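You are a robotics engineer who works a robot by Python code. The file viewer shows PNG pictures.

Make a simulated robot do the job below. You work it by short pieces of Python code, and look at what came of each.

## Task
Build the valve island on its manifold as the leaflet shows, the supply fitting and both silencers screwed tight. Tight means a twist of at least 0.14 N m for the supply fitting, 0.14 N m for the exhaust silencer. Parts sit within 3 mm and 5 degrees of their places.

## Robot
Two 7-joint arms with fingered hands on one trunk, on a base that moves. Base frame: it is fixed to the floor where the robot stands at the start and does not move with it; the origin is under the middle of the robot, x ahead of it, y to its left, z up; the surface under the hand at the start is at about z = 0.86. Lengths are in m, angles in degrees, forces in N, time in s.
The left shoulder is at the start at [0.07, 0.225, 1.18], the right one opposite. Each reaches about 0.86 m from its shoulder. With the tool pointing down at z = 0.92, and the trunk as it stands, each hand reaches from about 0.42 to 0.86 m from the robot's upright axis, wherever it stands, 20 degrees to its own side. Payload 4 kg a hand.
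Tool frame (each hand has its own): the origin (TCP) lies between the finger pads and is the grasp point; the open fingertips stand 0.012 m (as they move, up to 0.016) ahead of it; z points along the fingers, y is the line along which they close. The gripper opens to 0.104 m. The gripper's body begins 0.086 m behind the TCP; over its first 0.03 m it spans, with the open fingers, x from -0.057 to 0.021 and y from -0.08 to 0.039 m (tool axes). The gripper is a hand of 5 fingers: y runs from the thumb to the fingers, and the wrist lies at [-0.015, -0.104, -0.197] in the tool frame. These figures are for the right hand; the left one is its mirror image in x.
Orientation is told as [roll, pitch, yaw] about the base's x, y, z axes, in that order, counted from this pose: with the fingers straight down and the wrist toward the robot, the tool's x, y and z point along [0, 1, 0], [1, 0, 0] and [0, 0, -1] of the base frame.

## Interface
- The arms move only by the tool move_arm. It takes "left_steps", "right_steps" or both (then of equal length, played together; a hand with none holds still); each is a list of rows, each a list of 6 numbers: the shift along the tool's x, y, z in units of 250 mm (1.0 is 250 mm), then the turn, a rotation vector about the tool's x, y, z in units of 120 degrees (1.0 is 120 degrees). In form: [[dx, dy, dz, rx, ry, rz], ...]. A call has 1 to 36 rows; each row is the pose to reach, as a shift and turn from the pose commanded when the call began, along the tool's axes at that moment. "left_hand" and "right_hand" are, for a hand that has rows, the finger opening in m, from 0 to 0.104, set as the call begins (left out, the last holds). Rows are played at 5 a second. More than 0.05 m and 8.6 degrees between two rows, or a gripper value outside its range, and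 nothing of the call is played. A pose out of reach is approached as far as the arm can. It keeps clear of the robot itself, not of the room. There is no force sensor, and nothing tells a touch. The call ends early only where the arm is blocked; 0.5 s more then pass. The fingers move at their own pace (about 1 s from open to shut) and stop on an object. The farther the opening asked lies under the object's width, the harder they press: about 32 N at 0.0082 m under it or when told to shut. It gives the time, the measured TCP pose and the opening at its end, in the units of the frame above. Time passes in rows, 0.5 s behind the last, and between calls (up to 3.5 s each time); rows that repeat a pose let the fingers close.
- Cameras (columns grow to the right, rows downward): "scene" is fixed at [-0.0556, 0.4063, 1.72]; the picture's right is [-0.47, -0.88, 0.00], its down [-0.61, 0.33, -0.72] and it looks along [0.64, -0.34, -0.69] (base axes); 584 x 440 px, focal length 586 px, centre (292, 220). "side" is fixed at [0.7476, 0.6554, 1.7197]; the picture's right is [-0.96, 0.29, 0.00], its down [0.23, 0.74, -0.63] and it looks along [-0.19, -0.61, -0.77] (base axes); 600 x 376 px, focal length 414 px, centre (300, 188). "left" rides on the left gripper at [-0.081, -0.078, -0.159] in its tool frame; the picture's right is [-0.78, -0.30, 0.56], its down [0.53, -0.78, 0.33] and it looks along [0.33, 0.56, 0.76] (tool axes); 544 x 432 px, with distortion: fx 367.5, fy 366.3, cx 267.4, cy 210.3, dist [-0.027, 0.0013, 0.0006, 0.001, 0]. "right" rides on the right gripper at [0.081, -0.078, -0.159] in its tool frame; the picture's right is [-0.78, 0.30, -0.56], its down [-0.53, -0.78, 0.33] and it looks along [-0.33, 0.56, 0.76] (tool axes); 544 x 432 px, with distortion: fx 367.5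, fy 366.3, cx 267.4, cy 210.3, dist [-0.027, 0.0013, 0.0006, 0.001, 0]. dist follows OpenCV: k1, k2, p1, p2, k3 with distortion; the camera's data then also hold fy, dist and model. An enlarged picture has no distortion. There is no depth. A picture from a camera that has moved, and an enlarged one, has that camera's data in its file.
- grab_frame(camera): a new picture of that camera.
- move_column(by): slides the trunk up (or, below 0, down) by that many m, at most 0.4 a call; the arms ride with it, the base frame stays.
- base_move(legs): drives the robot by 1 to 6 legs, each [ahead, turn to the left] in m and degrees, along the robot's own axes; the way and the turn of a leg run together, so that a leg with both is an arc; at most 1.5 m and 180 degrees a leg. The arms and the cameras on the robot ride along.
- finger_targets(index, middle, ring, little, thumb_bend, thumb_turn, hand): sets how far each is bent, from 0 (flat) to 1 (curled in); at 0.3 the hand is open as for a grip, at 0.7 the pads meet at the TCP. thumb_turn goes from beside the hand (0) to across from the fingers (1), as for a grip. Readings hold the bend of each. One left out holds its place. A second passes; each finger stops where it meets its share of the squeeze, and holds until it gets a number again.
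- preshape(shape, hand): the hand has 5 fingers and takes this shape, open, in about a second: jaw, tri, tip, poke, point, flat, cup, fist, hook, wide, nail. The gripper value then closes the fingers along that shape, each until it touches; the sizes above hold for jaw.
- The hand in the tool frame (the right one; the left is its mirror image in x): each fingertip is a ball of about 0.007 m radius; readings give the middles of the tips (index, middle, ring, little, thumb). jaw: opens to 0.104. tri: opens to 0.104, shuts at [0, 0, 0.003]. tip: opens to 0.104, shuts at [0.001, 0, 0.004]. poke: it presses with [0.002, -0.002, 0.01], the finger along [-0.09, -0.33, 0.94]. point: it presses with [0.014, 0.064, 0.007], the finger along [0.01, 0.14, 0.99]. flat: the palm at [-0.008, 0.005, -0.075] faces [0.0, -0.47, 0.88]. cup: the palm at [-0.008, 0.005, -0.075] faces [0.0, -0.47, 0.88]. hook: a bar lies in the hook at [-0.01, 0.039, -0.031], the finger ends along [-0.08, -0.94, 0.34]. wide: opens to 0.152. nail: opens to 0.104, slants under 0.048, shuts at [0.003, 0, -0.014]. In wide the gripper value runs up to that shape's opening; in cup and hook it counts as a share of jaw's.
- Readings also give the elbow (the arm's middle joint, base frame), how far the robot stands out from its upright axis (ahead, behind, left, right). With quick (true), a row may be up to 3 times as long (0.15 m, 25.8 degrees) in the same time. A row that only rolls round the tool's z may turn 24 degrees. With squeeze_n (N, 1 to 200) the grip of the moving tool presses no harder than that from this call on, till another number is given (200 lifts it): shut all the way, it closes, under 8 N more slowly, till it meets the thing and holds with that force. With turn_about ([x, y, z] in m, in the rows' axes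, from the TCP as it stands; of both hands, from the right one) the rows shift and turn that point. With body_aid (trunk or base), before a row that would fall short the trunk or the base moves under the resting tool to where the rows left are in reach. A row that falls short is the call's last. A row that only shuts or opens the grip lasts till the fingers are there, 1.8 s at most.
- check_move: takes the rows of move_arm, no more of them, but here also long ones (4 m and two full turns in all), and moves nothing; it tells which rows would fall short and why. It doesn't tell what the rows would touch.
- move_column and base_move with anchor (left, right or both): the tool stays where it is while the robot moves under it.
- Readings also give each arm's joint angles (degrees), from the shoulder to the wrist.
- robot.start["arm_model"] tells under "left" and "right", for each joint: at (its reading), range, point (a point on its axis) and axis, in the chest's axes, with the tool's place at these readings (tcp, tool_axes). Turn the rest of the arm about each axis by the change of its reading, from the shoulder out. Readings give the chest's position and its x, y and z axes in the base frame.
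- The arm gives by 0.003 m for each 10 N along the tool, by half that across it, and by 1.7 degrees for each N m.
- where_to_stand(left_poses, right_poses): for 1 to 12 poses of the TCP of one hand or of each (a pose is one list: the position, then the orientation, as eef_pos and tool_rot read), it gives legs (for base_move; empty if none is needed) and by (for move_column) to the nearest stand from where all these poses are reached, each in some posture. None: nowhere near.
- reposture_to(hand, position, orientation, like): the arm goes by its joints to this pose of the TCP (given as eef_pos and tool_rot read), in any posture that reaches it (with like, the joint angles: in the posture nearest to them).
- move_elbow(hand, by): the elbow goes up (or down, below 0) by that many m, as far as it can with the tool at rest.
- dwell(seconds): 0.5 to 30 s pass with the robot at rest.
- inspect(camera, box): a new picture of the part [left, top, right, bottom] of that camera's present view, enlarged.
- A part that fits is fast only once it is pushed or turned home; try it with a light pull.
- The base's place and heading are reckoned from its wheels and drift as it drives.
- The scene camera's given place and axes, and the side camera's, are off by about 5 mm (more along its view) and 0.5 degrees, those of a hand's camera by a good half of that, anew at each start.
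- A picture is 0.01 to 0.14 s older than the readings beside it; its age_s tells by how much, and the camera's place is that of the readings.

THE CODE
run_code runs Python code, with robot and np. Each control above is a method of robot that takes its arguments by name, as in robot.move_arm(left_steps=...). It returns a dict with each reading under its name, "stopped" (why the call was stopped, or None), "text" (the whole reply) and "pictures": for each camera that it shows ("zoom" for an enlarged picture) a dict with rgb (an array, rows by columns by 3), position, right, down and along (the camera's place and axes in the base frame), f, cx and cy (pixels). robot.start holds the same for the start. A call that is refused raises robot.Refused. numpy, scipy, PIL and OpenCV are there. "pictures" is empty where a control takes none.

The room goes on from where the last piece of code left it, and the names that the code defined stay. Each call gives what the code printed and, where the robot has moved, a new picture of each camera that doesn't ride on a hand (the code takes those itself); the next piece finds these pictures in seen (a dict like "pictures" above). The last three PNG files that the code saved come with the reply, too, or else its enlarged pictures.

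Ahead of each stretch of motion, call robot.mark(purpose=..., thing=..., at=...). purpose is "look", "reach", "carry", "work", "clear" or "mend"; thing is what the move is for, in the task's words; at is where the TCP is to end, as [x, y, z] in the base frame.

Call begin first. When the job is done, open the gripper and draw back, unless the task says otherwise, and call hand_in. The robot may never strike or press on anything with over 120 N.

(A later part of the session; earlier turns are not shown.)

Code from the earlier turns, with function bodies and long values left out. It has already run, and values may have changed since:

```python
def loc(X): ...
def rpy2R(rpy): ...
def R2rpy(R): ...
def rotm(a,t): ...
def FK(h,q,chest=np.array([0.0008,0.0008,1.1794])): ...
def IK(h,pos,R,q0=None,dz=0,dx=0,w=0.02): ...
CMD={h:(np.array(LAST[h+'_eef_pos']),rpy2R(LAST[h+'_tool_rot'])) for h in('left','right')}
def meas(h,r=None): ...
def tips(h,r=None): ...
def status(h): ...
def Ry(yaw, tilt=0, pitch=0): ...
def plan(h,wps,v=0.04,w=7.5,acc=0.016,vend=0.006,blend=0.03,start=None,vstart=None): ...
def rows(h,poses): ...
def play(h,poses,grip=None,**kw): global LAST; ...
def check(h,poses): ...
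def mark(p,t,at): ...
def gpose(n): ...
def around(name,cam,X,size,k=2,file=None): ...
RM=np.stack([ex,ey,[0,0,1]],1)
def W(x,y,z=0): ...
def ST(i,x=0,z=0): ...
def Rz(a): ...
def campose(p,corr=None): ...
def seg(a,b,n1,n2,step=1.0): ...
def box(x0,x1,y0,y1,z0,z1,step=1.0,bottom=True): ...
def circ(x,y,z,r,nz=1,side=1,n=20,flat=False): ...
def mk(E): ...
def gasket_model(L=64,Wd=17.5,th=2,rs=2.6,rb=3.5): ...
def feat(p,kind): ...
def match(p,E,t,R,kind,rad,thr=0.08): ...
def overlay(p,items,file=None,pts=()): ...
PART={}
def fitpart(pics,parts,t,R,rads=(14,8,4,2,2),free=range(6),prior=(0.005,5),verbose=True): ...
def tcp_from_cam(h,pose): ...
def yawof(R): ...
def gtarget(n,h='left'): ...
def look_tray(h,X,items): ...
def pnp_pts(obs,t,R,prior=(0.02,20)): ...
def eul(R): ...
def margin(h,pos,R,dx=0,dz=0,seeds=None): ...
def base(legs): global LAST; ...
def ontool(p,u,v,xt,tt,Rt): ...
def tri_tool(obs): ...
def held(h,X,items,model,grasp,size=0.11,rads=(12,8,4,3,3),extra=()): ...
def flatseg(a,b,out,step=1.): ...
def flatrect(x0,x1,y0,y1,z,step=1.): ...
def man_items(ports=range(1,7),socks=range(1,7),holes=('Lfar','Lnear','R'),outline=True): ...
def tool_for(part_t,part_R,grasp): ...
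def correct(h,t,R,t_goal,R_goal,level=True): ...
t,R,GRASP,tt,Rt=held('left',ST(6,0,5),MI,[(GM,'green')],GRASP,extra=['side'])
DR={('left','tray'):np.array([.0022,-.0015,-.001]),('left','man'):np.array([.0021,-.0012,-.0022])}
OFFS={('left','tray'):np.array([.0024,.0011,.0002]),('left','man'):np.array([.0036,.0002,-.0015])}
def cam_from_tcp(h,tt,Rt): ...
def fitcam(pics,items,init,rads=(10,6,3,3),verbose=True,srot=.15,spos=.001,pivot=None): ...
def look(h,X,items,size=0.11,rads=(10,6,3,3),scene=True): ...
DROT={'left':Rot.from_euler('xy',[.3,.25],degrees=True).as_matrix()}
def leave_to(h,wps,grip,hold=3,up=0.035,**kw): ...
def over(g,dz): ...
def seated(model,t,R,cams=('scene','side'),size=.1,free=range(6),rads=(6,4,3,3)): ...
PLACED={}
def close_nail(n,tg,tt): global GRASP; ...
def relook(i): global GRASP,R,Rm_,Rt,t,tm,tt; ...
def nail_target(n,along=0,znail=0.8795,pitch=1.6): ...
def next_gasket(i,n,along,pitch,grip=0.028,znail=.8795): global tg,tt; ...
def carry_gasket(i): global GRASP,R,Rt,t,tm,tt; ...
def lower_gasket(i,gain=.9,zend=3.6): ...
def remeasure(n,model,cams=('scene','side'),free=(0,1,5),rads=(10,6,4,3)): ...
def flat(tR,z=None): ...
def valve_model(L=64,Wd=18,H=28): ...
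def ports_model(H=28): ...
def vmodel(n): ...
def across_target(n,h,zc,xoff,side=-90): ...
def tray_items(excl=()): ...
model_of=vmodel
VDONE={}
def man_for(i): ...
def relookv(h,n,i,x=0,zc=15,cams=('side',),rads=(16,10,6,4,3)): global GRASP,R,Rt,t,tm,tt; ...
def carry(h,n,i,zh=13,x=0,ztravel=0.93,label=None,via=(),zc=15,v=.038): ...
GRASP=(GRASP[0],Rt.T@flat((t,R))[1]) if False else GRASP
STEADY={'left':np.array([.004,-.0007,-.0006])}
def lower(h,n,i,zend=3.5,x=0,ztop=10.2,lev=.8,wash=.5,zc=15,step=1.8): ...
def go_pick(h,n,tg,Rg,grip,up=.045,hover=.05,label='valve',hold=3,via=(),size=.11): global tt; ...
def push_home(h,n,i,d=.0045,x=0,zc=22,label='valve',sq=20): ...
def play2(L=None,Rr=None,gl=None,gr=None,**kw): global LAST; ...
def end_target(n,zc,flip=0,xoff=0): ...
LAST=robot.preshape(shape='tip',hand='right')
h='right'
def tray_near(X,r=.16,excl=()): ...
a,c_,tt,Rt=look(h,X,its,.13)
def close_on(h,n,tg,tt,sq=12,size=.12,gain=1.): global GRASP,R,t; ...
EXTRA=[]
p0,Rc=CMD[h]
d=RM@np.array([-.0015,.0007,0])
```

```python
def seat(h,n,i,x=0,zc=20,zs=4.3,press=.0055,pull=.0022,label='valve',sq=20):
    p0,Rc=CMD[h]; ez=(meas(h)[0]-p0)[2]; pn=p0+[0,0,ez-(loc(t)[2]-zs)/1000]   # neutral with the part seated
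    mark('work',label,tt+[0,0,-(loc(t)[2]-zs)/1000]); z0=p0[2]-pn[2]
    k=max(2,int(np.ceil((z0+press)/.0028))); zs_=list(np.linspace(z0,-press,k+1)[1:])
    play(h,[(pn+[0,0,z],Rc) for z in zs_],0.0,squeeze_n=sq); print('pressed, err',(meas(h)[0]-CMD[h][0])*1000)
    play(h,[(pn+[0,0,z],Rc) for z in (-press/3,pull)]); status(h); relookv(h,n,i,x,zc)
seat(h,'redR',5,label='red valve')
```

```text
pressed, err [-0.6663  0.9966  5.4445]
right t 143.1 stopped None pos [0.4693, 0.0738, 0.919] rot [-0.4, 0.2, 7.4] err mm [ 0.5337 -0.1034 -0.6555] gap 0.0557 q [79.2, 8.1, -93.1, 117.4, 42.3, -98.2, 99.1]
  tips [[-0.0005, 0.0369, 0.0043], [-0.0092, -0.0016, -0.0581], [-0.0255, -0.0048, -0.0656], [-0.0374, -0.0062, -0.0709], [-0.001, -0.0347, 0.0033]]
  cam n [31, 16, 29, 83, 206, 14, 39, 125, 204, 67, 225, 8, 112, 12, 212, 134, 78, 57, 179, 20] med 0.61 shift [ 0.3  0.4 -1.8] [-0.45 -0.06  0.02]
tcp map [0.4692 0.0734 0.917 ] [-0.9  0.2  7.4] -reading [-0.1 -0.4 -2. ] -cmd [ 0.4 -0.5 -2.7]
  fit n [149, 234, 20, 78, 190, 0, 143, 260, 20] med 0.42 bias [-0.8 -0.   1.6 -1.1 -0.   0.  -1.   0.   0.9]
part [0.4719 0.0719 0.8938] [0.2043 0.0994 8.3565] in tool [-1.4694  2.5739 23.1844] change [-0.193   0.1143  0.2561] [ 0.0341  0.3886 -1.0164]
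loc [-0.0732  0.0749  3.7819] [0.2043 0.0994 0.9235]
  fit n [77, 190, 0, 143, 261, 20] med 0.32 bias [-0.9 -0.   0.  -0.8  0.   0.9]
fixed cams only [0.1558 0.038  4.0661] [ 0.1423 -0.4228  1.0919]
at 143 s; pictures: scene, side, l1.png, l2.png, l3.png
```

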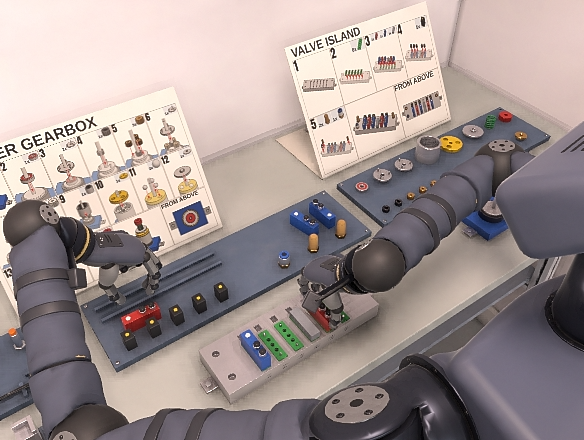

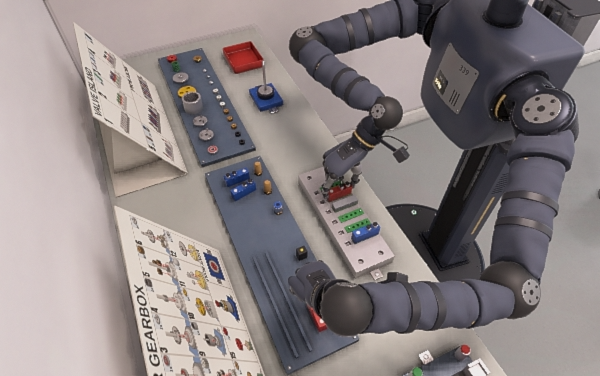

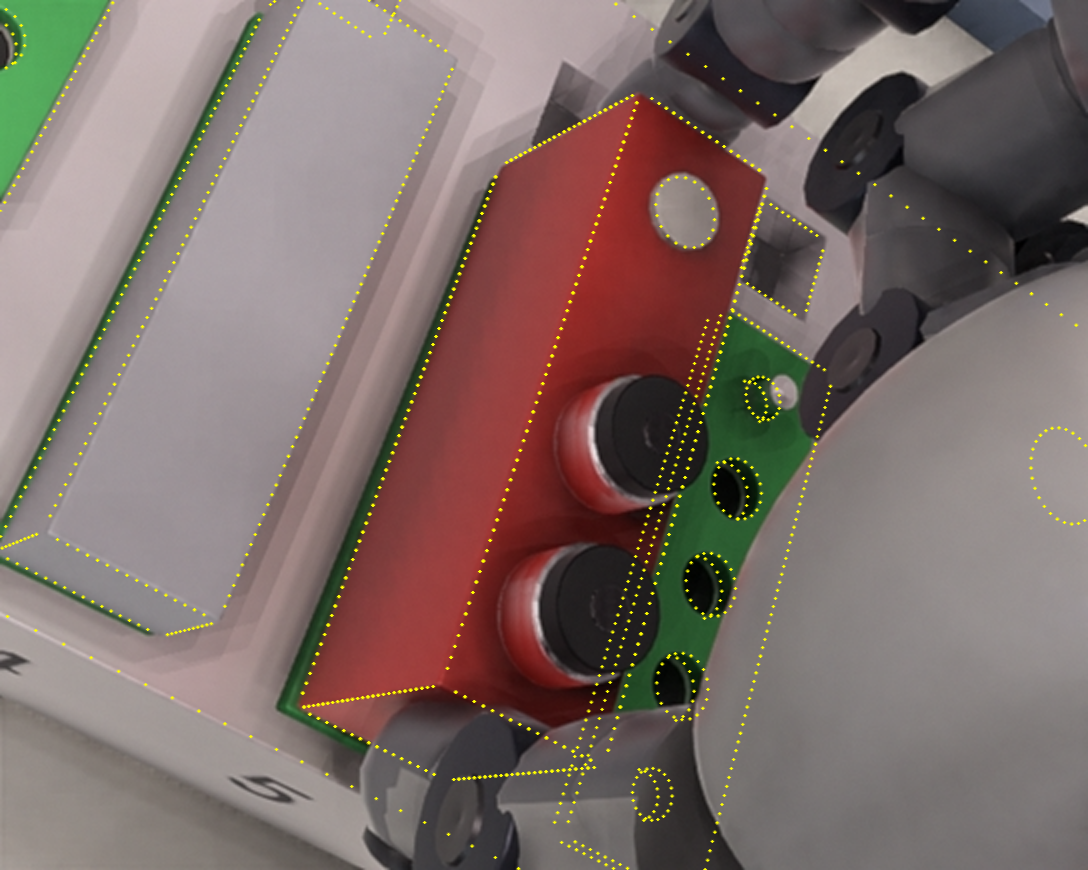

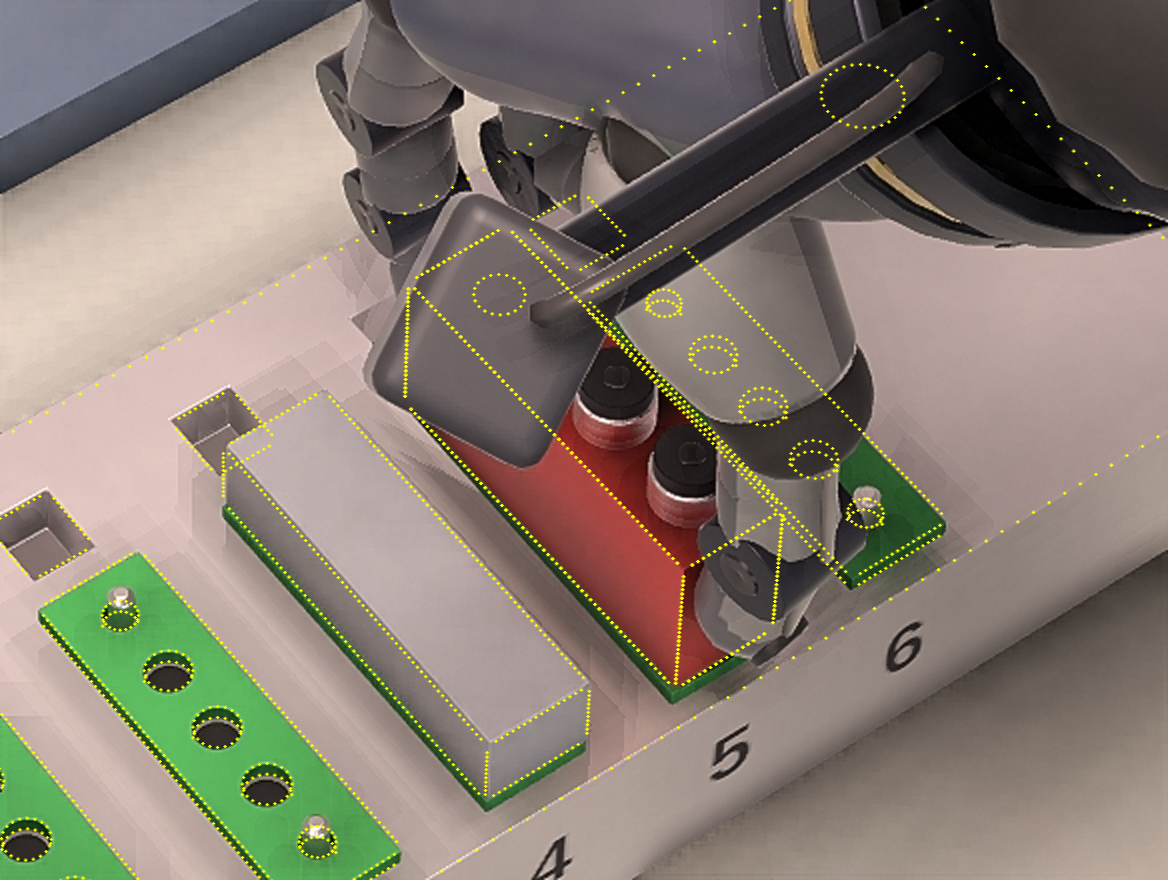

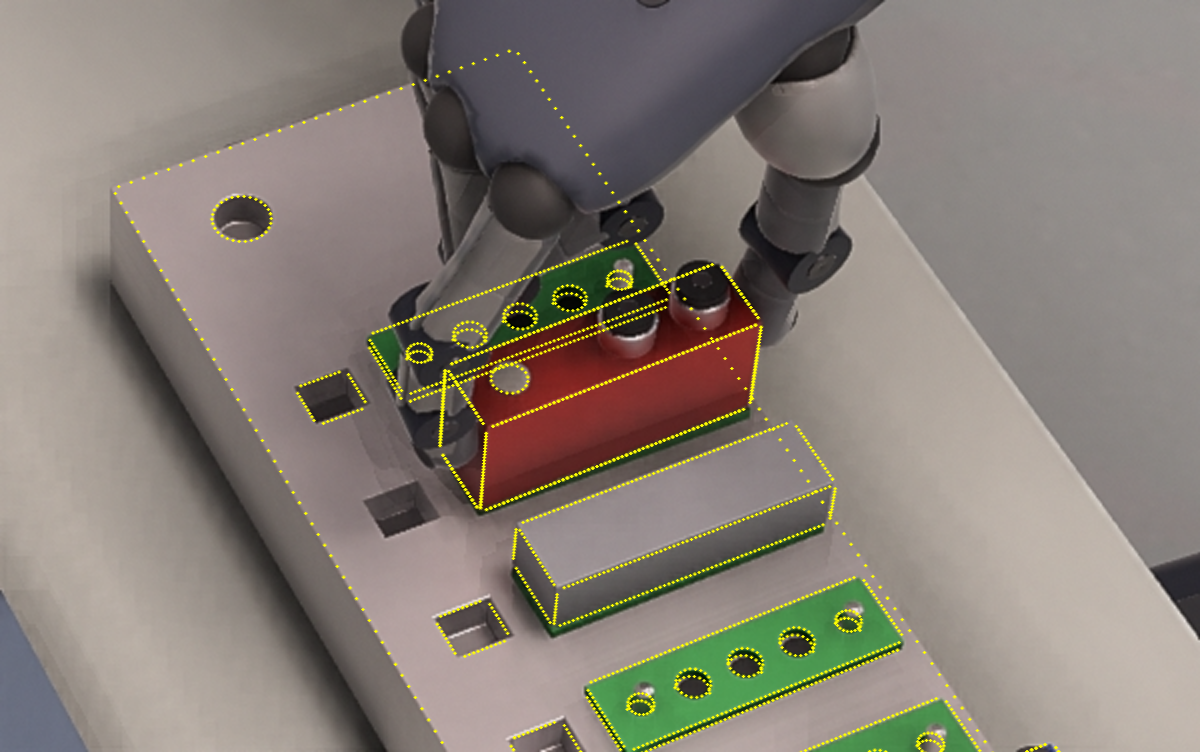

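```python
VDONE[5]='redR'; PLACED['V5']=flat((t,R))
DR['right','man']=np.array([-.0003,-.0008,-.0004]); OFFS['right','man']=np.array([.0004,-.0006,-.0004]); STEADY['right']=np.array([.0004,-.0006,-.0003])
def go_pick(h,n,tg,Rg,grip,up=.045,hover=.05,label='valve',hold=3,via=(),size=.12,**kw):
    global tt
    g=(tg-OFFS[h,'tray'],DROT[h].T@Rg); mark('reach',label,tg)
    leave_to(h,list(via)+[over(g,hover),over(g,.0005)],grip,up=up,vend=.003,hold=hold,**kw); status(h)
    X=PART[n][0]+[0,0,.015]; its=tray_near(X)+EXTRA
    a,c_,tt,Rt=look(h,X,its,size); print('to go',(tg-tt)*1000); s_=around('a_s','side',X,size)
    tp=tt+np.array(LAST[h+'_fingertips'])@Rt.T; B=[(tp[0],.007),(tp[4],.0085)]
    overlay(a,its,'l1.png',B);overlay(c_,its,'l2.png',B);overlay(s_,its,'l3.png',B)
remeasure('blue1',vmodel('blue1')); remeasure('blue2',vmodel('blue2'))
tg,Rg=end_target('blue1',.0195,xoff=-.0005); tg=tg-Rg@np.array([0,.002,0])
print(OFFS)
go_pick('right','blue1',tg,Rg,0.080,up=.05,hover=.055,label='blue valve')
```

```text
fit n [161, 254, 20, 186, 263, 20] med 0.37 bias [-0.4 -0.   0.8 -0.4  0.   0.5]
blue1 [ 0.6962 -0.0206  0.8729] 19.663353786440485 moved [-0.0074  0.0022  0.    ]
  fit n [178, 275, 20, 186, 237, 20] med 0.43 bias [-0.5  0.   0.7 -0.3  0.   0.6]
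blue2 [ 0.7041 -0.0678  0.8728] -169.40204485500885 moved [ 0.0325 -0.0085  0.    ]
{('left', 'tray'): array([0.0024, 0.0006, 0.0005]), ('left', 'man'): array([ 0.004 , -0.0006,  0.0004]), ('right', 'tray'): array([ 0.0012, -0.0003, -0.0009]), ('right', 'man'): array([ 0.0004, -0.0006, -0.0004])}
right t 147.4 stopped None pos [0.6961, -0.0181, 0.8978] rot [-0.1, -0.1, 19.8] err mm [3.1565 2.4422 0.5511] gap 0.0839 q [78.3, 21.9, -87.4, 83.0, 52.2, -60.4, 49.4]
  tips [[0.0004, 0.0472, 0.004], [-0.0089, -0.0041, -0.0481], [-0.0253, -0.007, -0.0561], [-0.0369, -0.0076, -0.0622], [-0.0006, -0.0487, 0.0026]]
  cam n [183, 239, 20, 10, 184, 190, 20, 13, 23, 41, 42] med 0.16 shift [ 0.2 -0.3  0. ] [ 0.05  0.09 -0.02]
tcp map [ 0.6967 -0.0204  0.8974] [-0.  -0.  19.8] -reading [ 0.6 -2.3 -0.4] -cmd [3.7 0.2 0.1]
to go [-2.4962 -0.4449 -1.5094]
at 147 s; pictures: scene, side, l1.png, l2.png, l3.png
```

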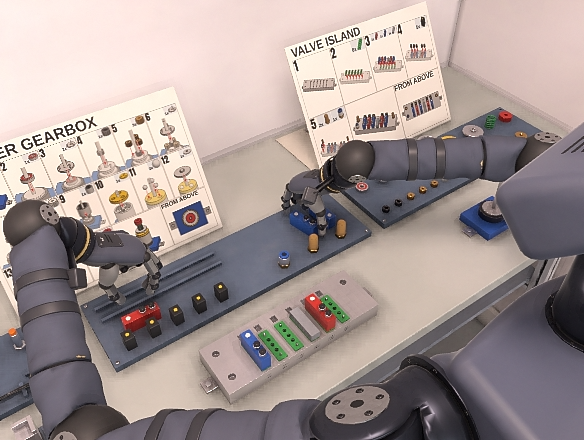

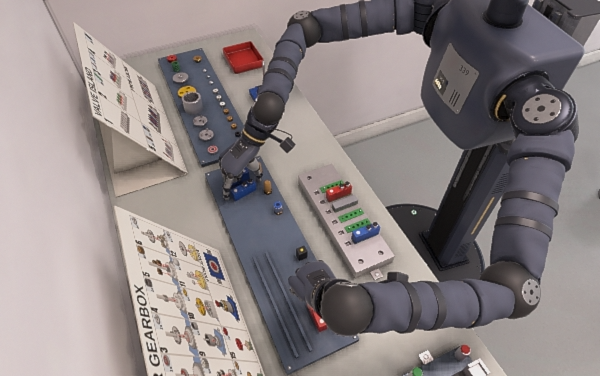

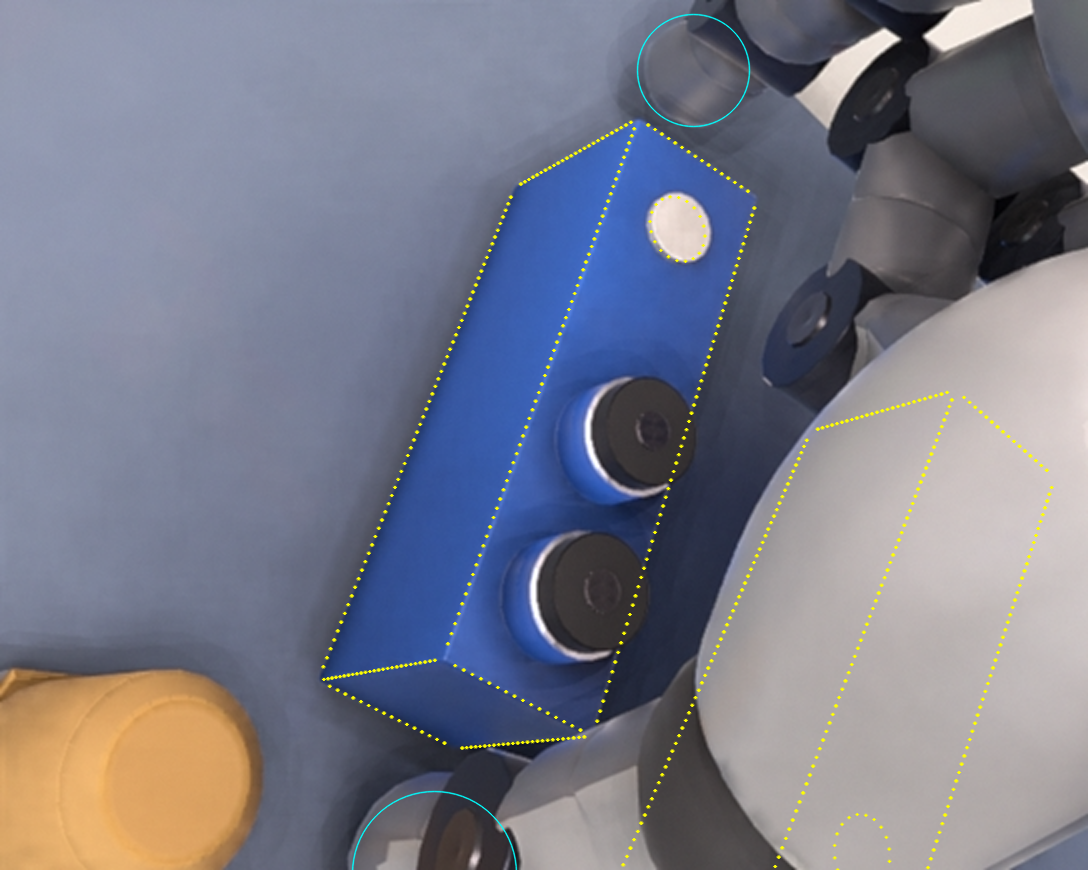

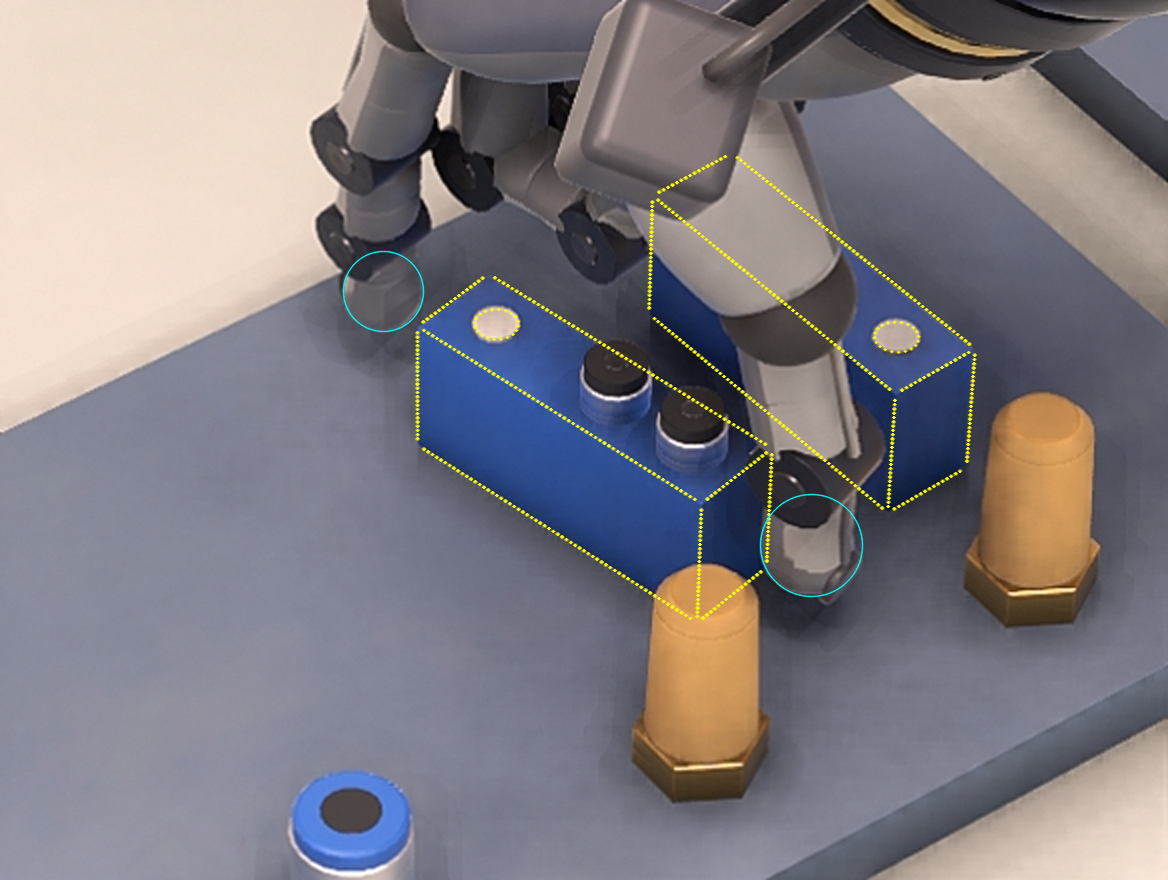

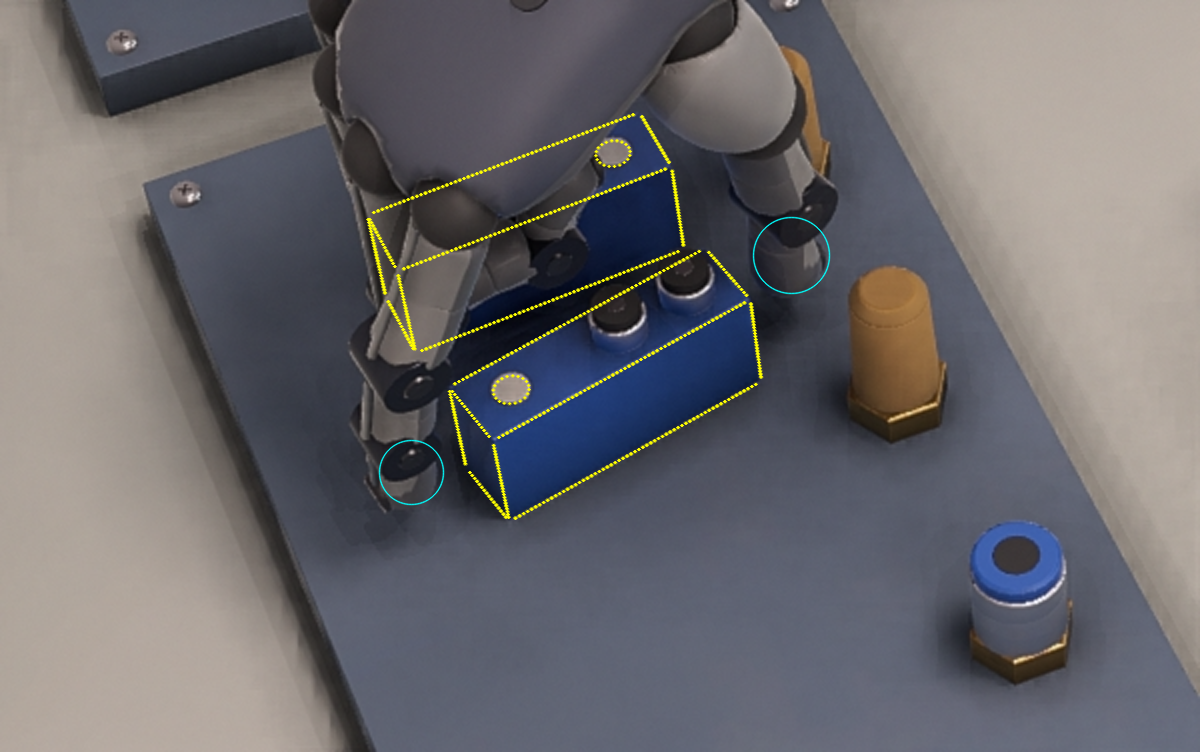

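```python
close_on(h,'blue1',tg,tt,sq=15,gain=.8)
assert .054<LAST['right_finger_gap']<.064 and abs(GRASP[0][0])<.003
carry('right','blue1',6,ztravel=.935,label='blue valve',zc=20,zh=12)
```

```text
right t 148.5 stopped None pos [0.6932, -0.0187, 0.8968] rot [0.0, -0.1, 19.8] err mm [2.2535 2.1981 0.7586] gap 0.0684 q [79.3, 22.3, -88.8, 83.9, 52.6, -60.0, 50.5]
  tips [[-0.0009, 0.0413, 0.0034], [-0.0089, -0.0041, -0.0481], [-0.0253, -0.007, -0.0561], [-0.0369, -0.0076, -0.0622], [-0.0002, -0.0384, 0.0034]]
  cam n [49, 63] med 0.91 shift [-0.5 -2.2  0.9] [-0.03 -0.01 -0.04]
tcp map [ 0.6931 -0.023   0.8973] [-0.  -0.1 19.8] -reading [-0.1 -4.3  0.5] -cmd [ 2.2 -2.1  1.2]
  fit n [153, 194, 14, 88, 135, 9, 147, 252, 20] med 0.6 bias [-0.  -0.  -2.1  1.7 -0.  -0.2  1.3  0.   0.6]
[ 0.6971 -0.0231  0.871 ] [-1.0412 -0.5733 20.1303] moved [ 0.8715 -2.4621 -1.8284] in tool [-1.4102  3.655  26.264 ]
Traceback (most recent call last):
  File "code85", line 3, in <module>
    assert .054<LAST['right_finger_gap']<.064 and abs(GRASP[0][0])<.003
           ^^^^^^^^^^^^^^^^^^^^^^^^^^^^^^^^^^^^^^^^^^^^^^^^^^^^^^^^^^^^
AssertionError
at 149 s; pictures: scene, side, l1.png, l2.png, l3.png
```

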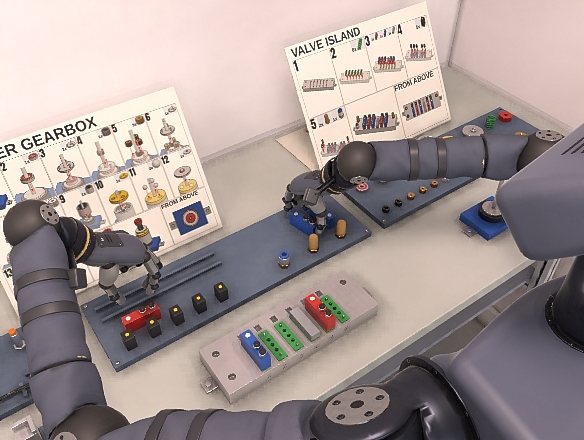

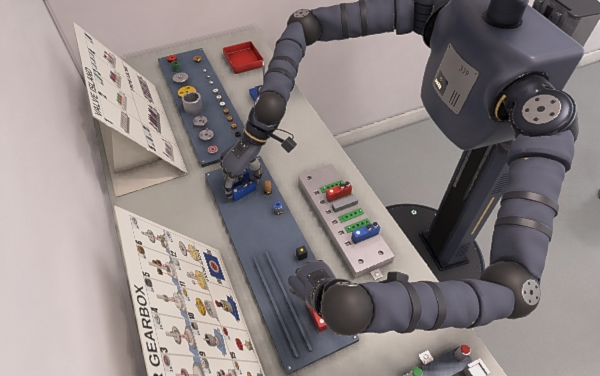

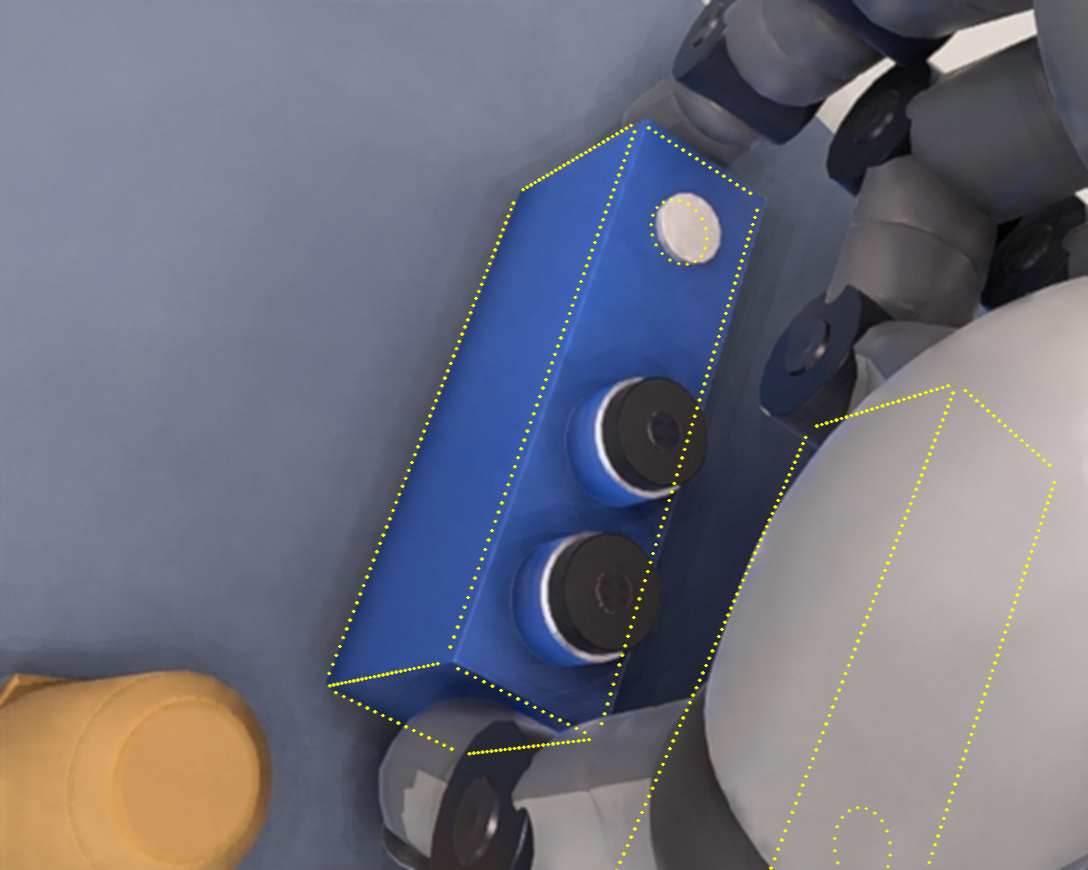

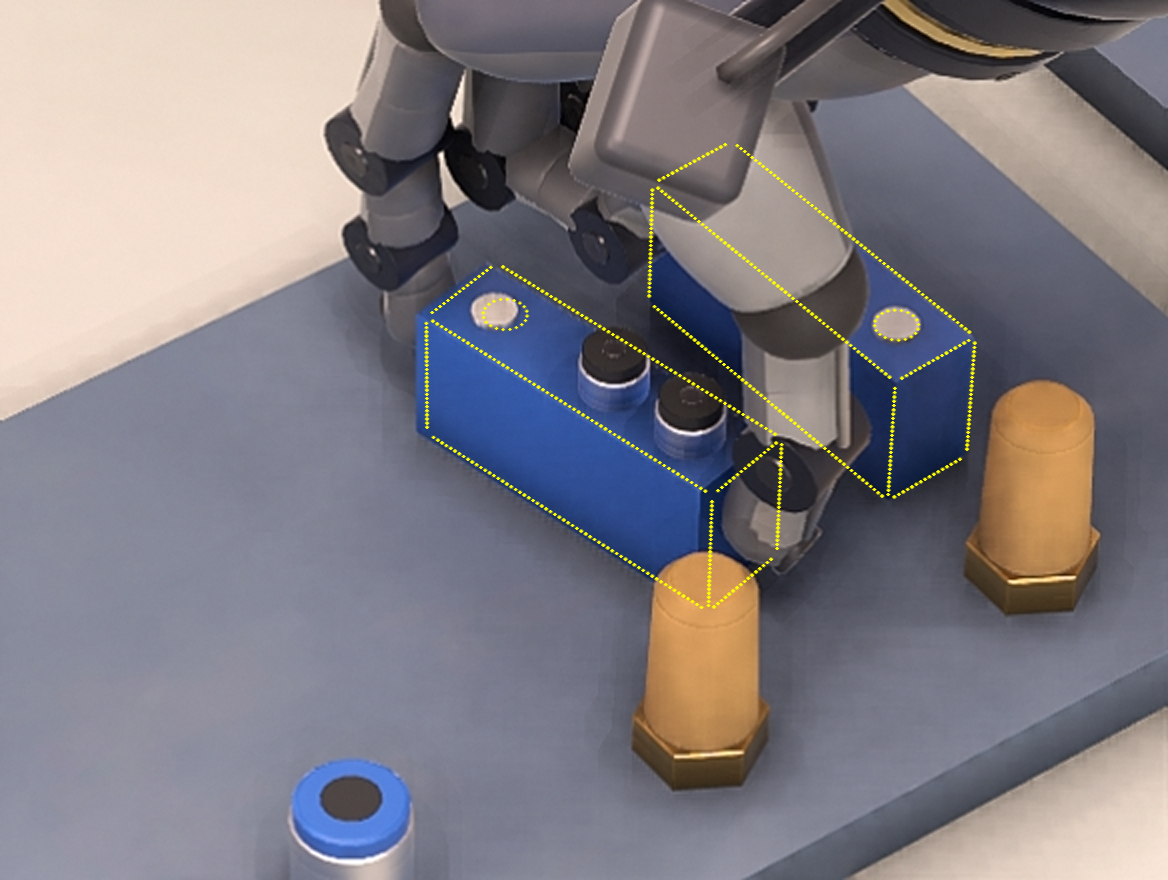

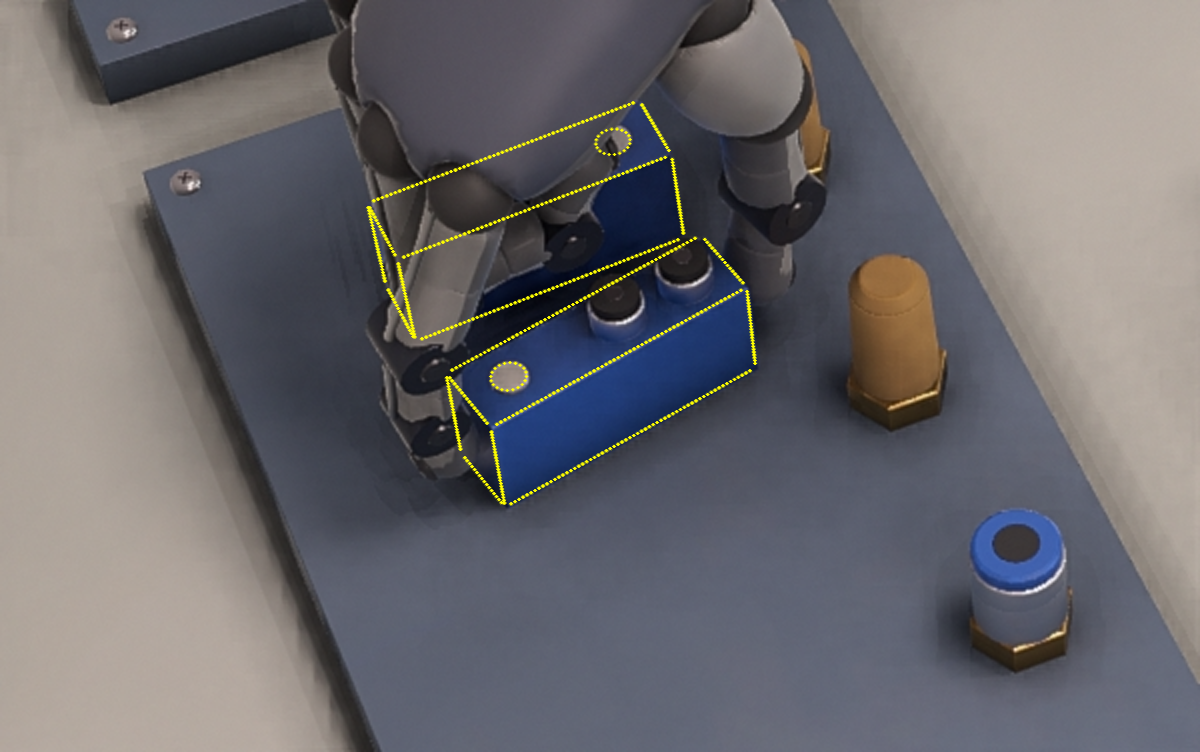

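```python
r=robot.grab_frame(camera='right'); print({k:r[k] for k in r if k.startswith('right_') or k=='t'})
DR['right','tray']=np.array([.0003,-.0021,-.0004]); OFFS['right','tray']=np.array([.002,0,-.0003])
def fit_fixed_then_hand(h,n,X,t0,R0,size=.12,extra=()):
    global t,R,tt,Rt,GRASP
    c_=around('a_c','scene',X,size); s_=around('a_s','side',X,size)
    t,R=fitpart([c_,s_],model_of(n),t0,R0,rads=(10,6,4,3,3))
    its=[(E,k,t,R) for E,k in model_of(n)]+list(extra)
    a,_,tt,Rt=look(h,X,its,size,scene=False); GRASP=(Rt.T@(t-tt),Rt.T@R); print(t,eul(R),'moved',(t-t0)*1000,'in tool',GRASP[0]*1000)
    overlay(a,its,'l1.png');overlay(c_,its,'l2.png');overlay(s_,its,'l3.png')
fit_fixed_then_hand(h,'blue1',PART['blue1'][0]+[0,0,.012],*PART['blue1'])
```

```text
{}
  fit n [127, 205, 20, 152, 256, 20] med 0.38 bias [ 0.1 -0.   0.9 -0.1  0.   0.8]
  cam n [155, 219, 20, 151, 169, 20, 46, 41] med 0.13 shift [-0.1 -0.2  0.9] [-0.16  0.11  0.24]
tcp map [ 0.6934 -0.021   0.8973] [-0.1  0.1 20. ] -reading [ 0.2 -2.3  0.5] -cmd [ 2.4 -0.1  1.2]
[ 0.6966 -0.0207  0.8728] [-0.0466 -0.0662 20.0826] moved [ 0.4402 -0.0835 -0.0444] in tool [-0.771   3.1844 24.4649]
at 149 s; pictures: l1.png, l2.png, l3.png
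```

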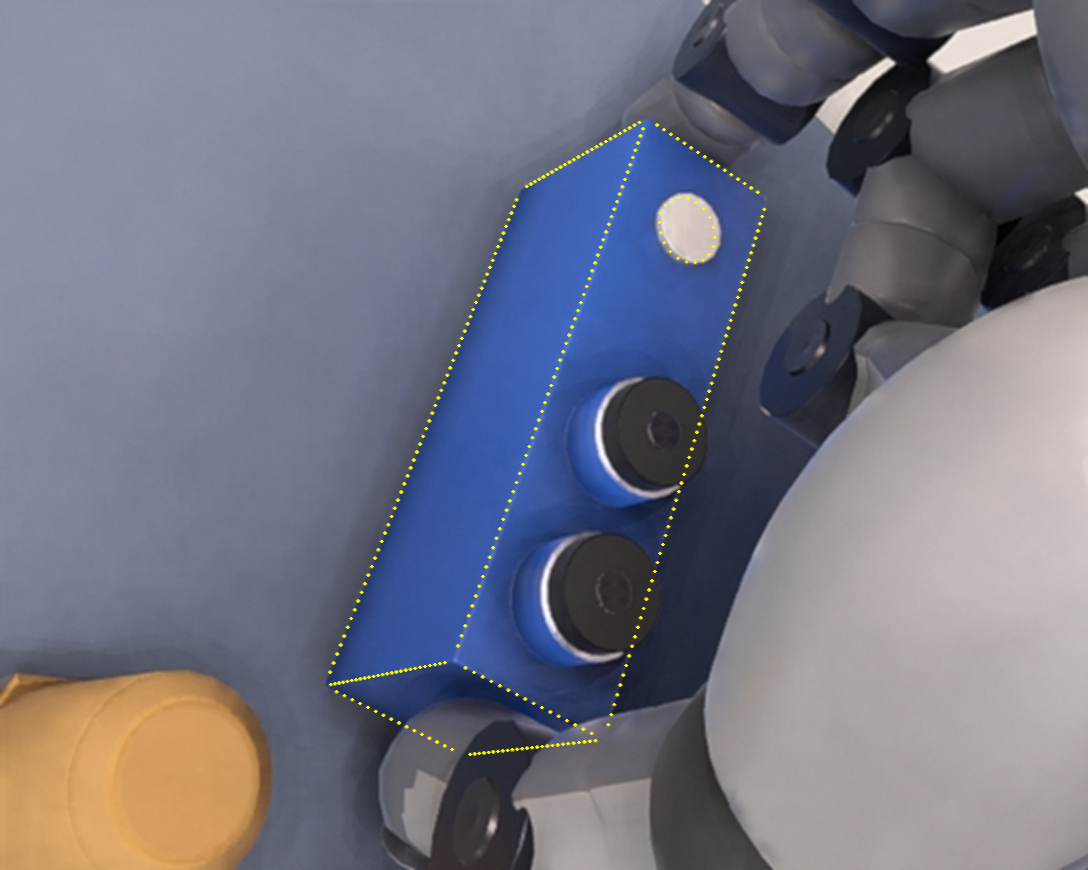

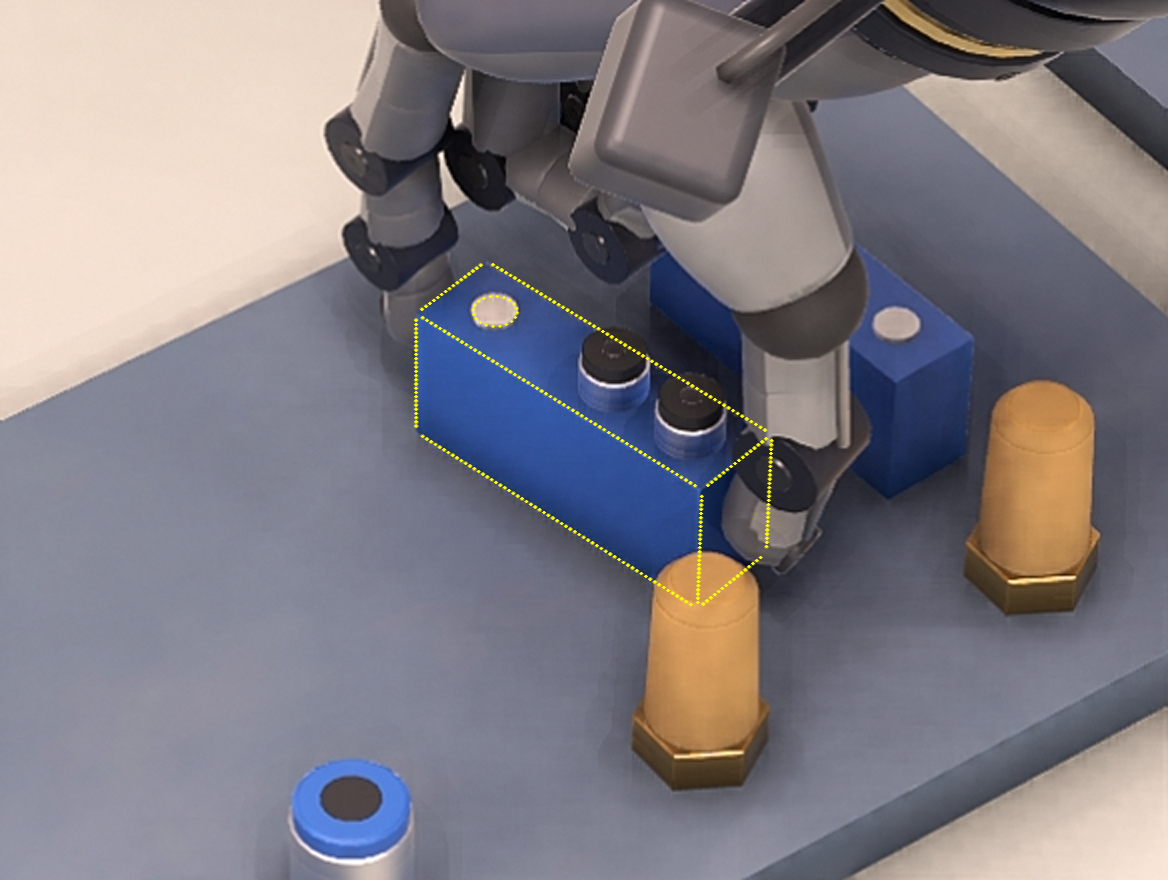

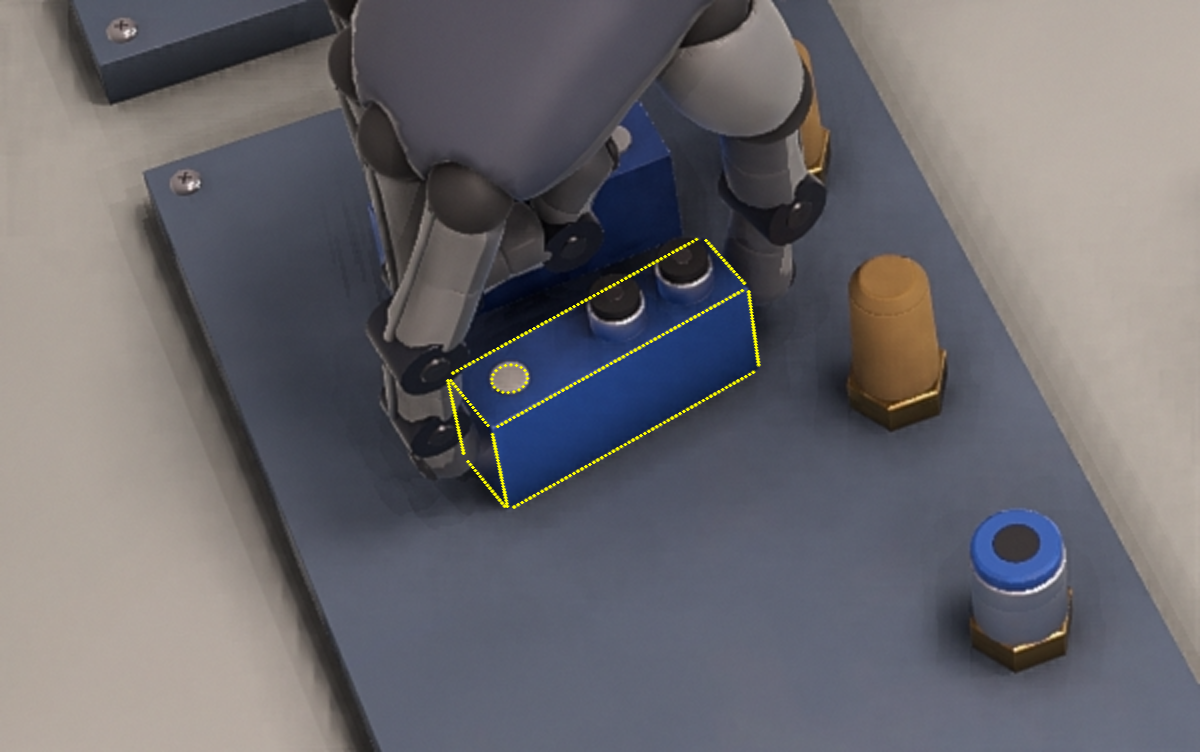

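```python
play(h,[CMD[h]],0.0,squeeze_n=15); status(h)
assert .054<LAST['right_finger_gap']<.0635
fit_fixed_then_hand(h,'blue1',PART['blue1'][0]+[0,0,.012],*PART['blue1'])
assert abs(GRASP[0][0])<.003
carry('right','blue1',6,ztravel=.935,label='blue valve',zc=20,zh=12.5)
```

```text
right t 149.3 stopped None pos [0.6933, -0.0187, 0.8966] rot [0.0, -0.1, 19.8] err mm [2.3535 2.1981 0.5586] gap 0.061 q [79.3, 22.3, -88.8, 83.9, 52.6, -60.0, 50.5]
  tips [[0.0003, 0.0393, 0.0043], [-0.0089, -0.004, -0.0511], [-0.0255, -0.0072, -0.0589], [-0.036, -0.008, -0.0645], [0.0001, -0.0351, 0.0028]]
  fit n [128, 199, 20, 149, 259, 20] med 0.29 bias [-0.   0.   1.  -0.2  0.   0.6]
  cam n [151, 193, 20, 150, 174, 20, 47, 39, 8] med 0.13 shift [-0.1 -0.1  0.5] [-0.39 -0.02  0.1 ]
tcp map [ 0.6935 -0.0209  0.897 ] [-0.4  0.  19.9] -reading [ 0.2 -2.2  0.4] -cmd [ 2.5 -0.   0.9]
[ 0.6973 -0.0206  0.8728] [-0.4468 -0.0072 19.6974] moved [ 1.1182  0.0186 -0.0636] in tool [-0.8277  3.742  24.2021]
right t 152.3 stopped None pos [0.4708, 0.0404, 0.9259] rot [-0.3, 0.2, 7.8] err mm [-1.2142  0.3746 -1.2044] gap 0.0594 q [79.1, 14.4, -91.8, 122.6, 42.2, -98.0, 97.1]
  tips [[0.0012, 0.0396, 0.0034], [-0.0087, -0.0018, -0.0578], [-0.025, -0.0051, -0.0657], [-0.0374, -0.0044, -0.0712], [0.0008, -0.034, 0.0032]]
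  cam n [12, 16, 27, 166, 249, 20, 11, 49, 128, 193, 193, 271, 20, 133, 23, 208, 130, 46, 57, 86, 118, 20] med 0.46 shift [0.5 0.1 0.4] [-0.34  0.19 -0.02]
tcp map [0.471  0.0397 0.9259] [-0.6  0.4  7.8] -reading [ 0.2 -0.7  0. ] -cmd [-1.1 -0.3 -1.2]
  fit n [151, 214, 20, 116, 214, 0, 131, 237, 20] med 0.38 bias [-1.5 -0.   1.4 -1.4  0.  -0.  -1.5  0.   0.7]
part [0.4741 0.0409 0.9025] [0.1043 0.6499 7.3981] in tool [ 0.9559  3.4617 23.4038] change [ 1.7836 -0.2802 -0.7983] [0.2363 0.7935 0.1733]
loc [-1.8636  1.9916 12.4981] [ 0.1043  0.6499 -0.0348]
  fit n [114, 218, 0, 131, 238, 20] med 0.31 bias [-1.3  0.  -0.  -1.5  0.   0.7]
fixed cams only [-1.701   1.9692 12.6449] [0.1767 0.2486 0.0168]
at 152 s; pictures: scene, side, l1.png, l2.png, l3.png
```

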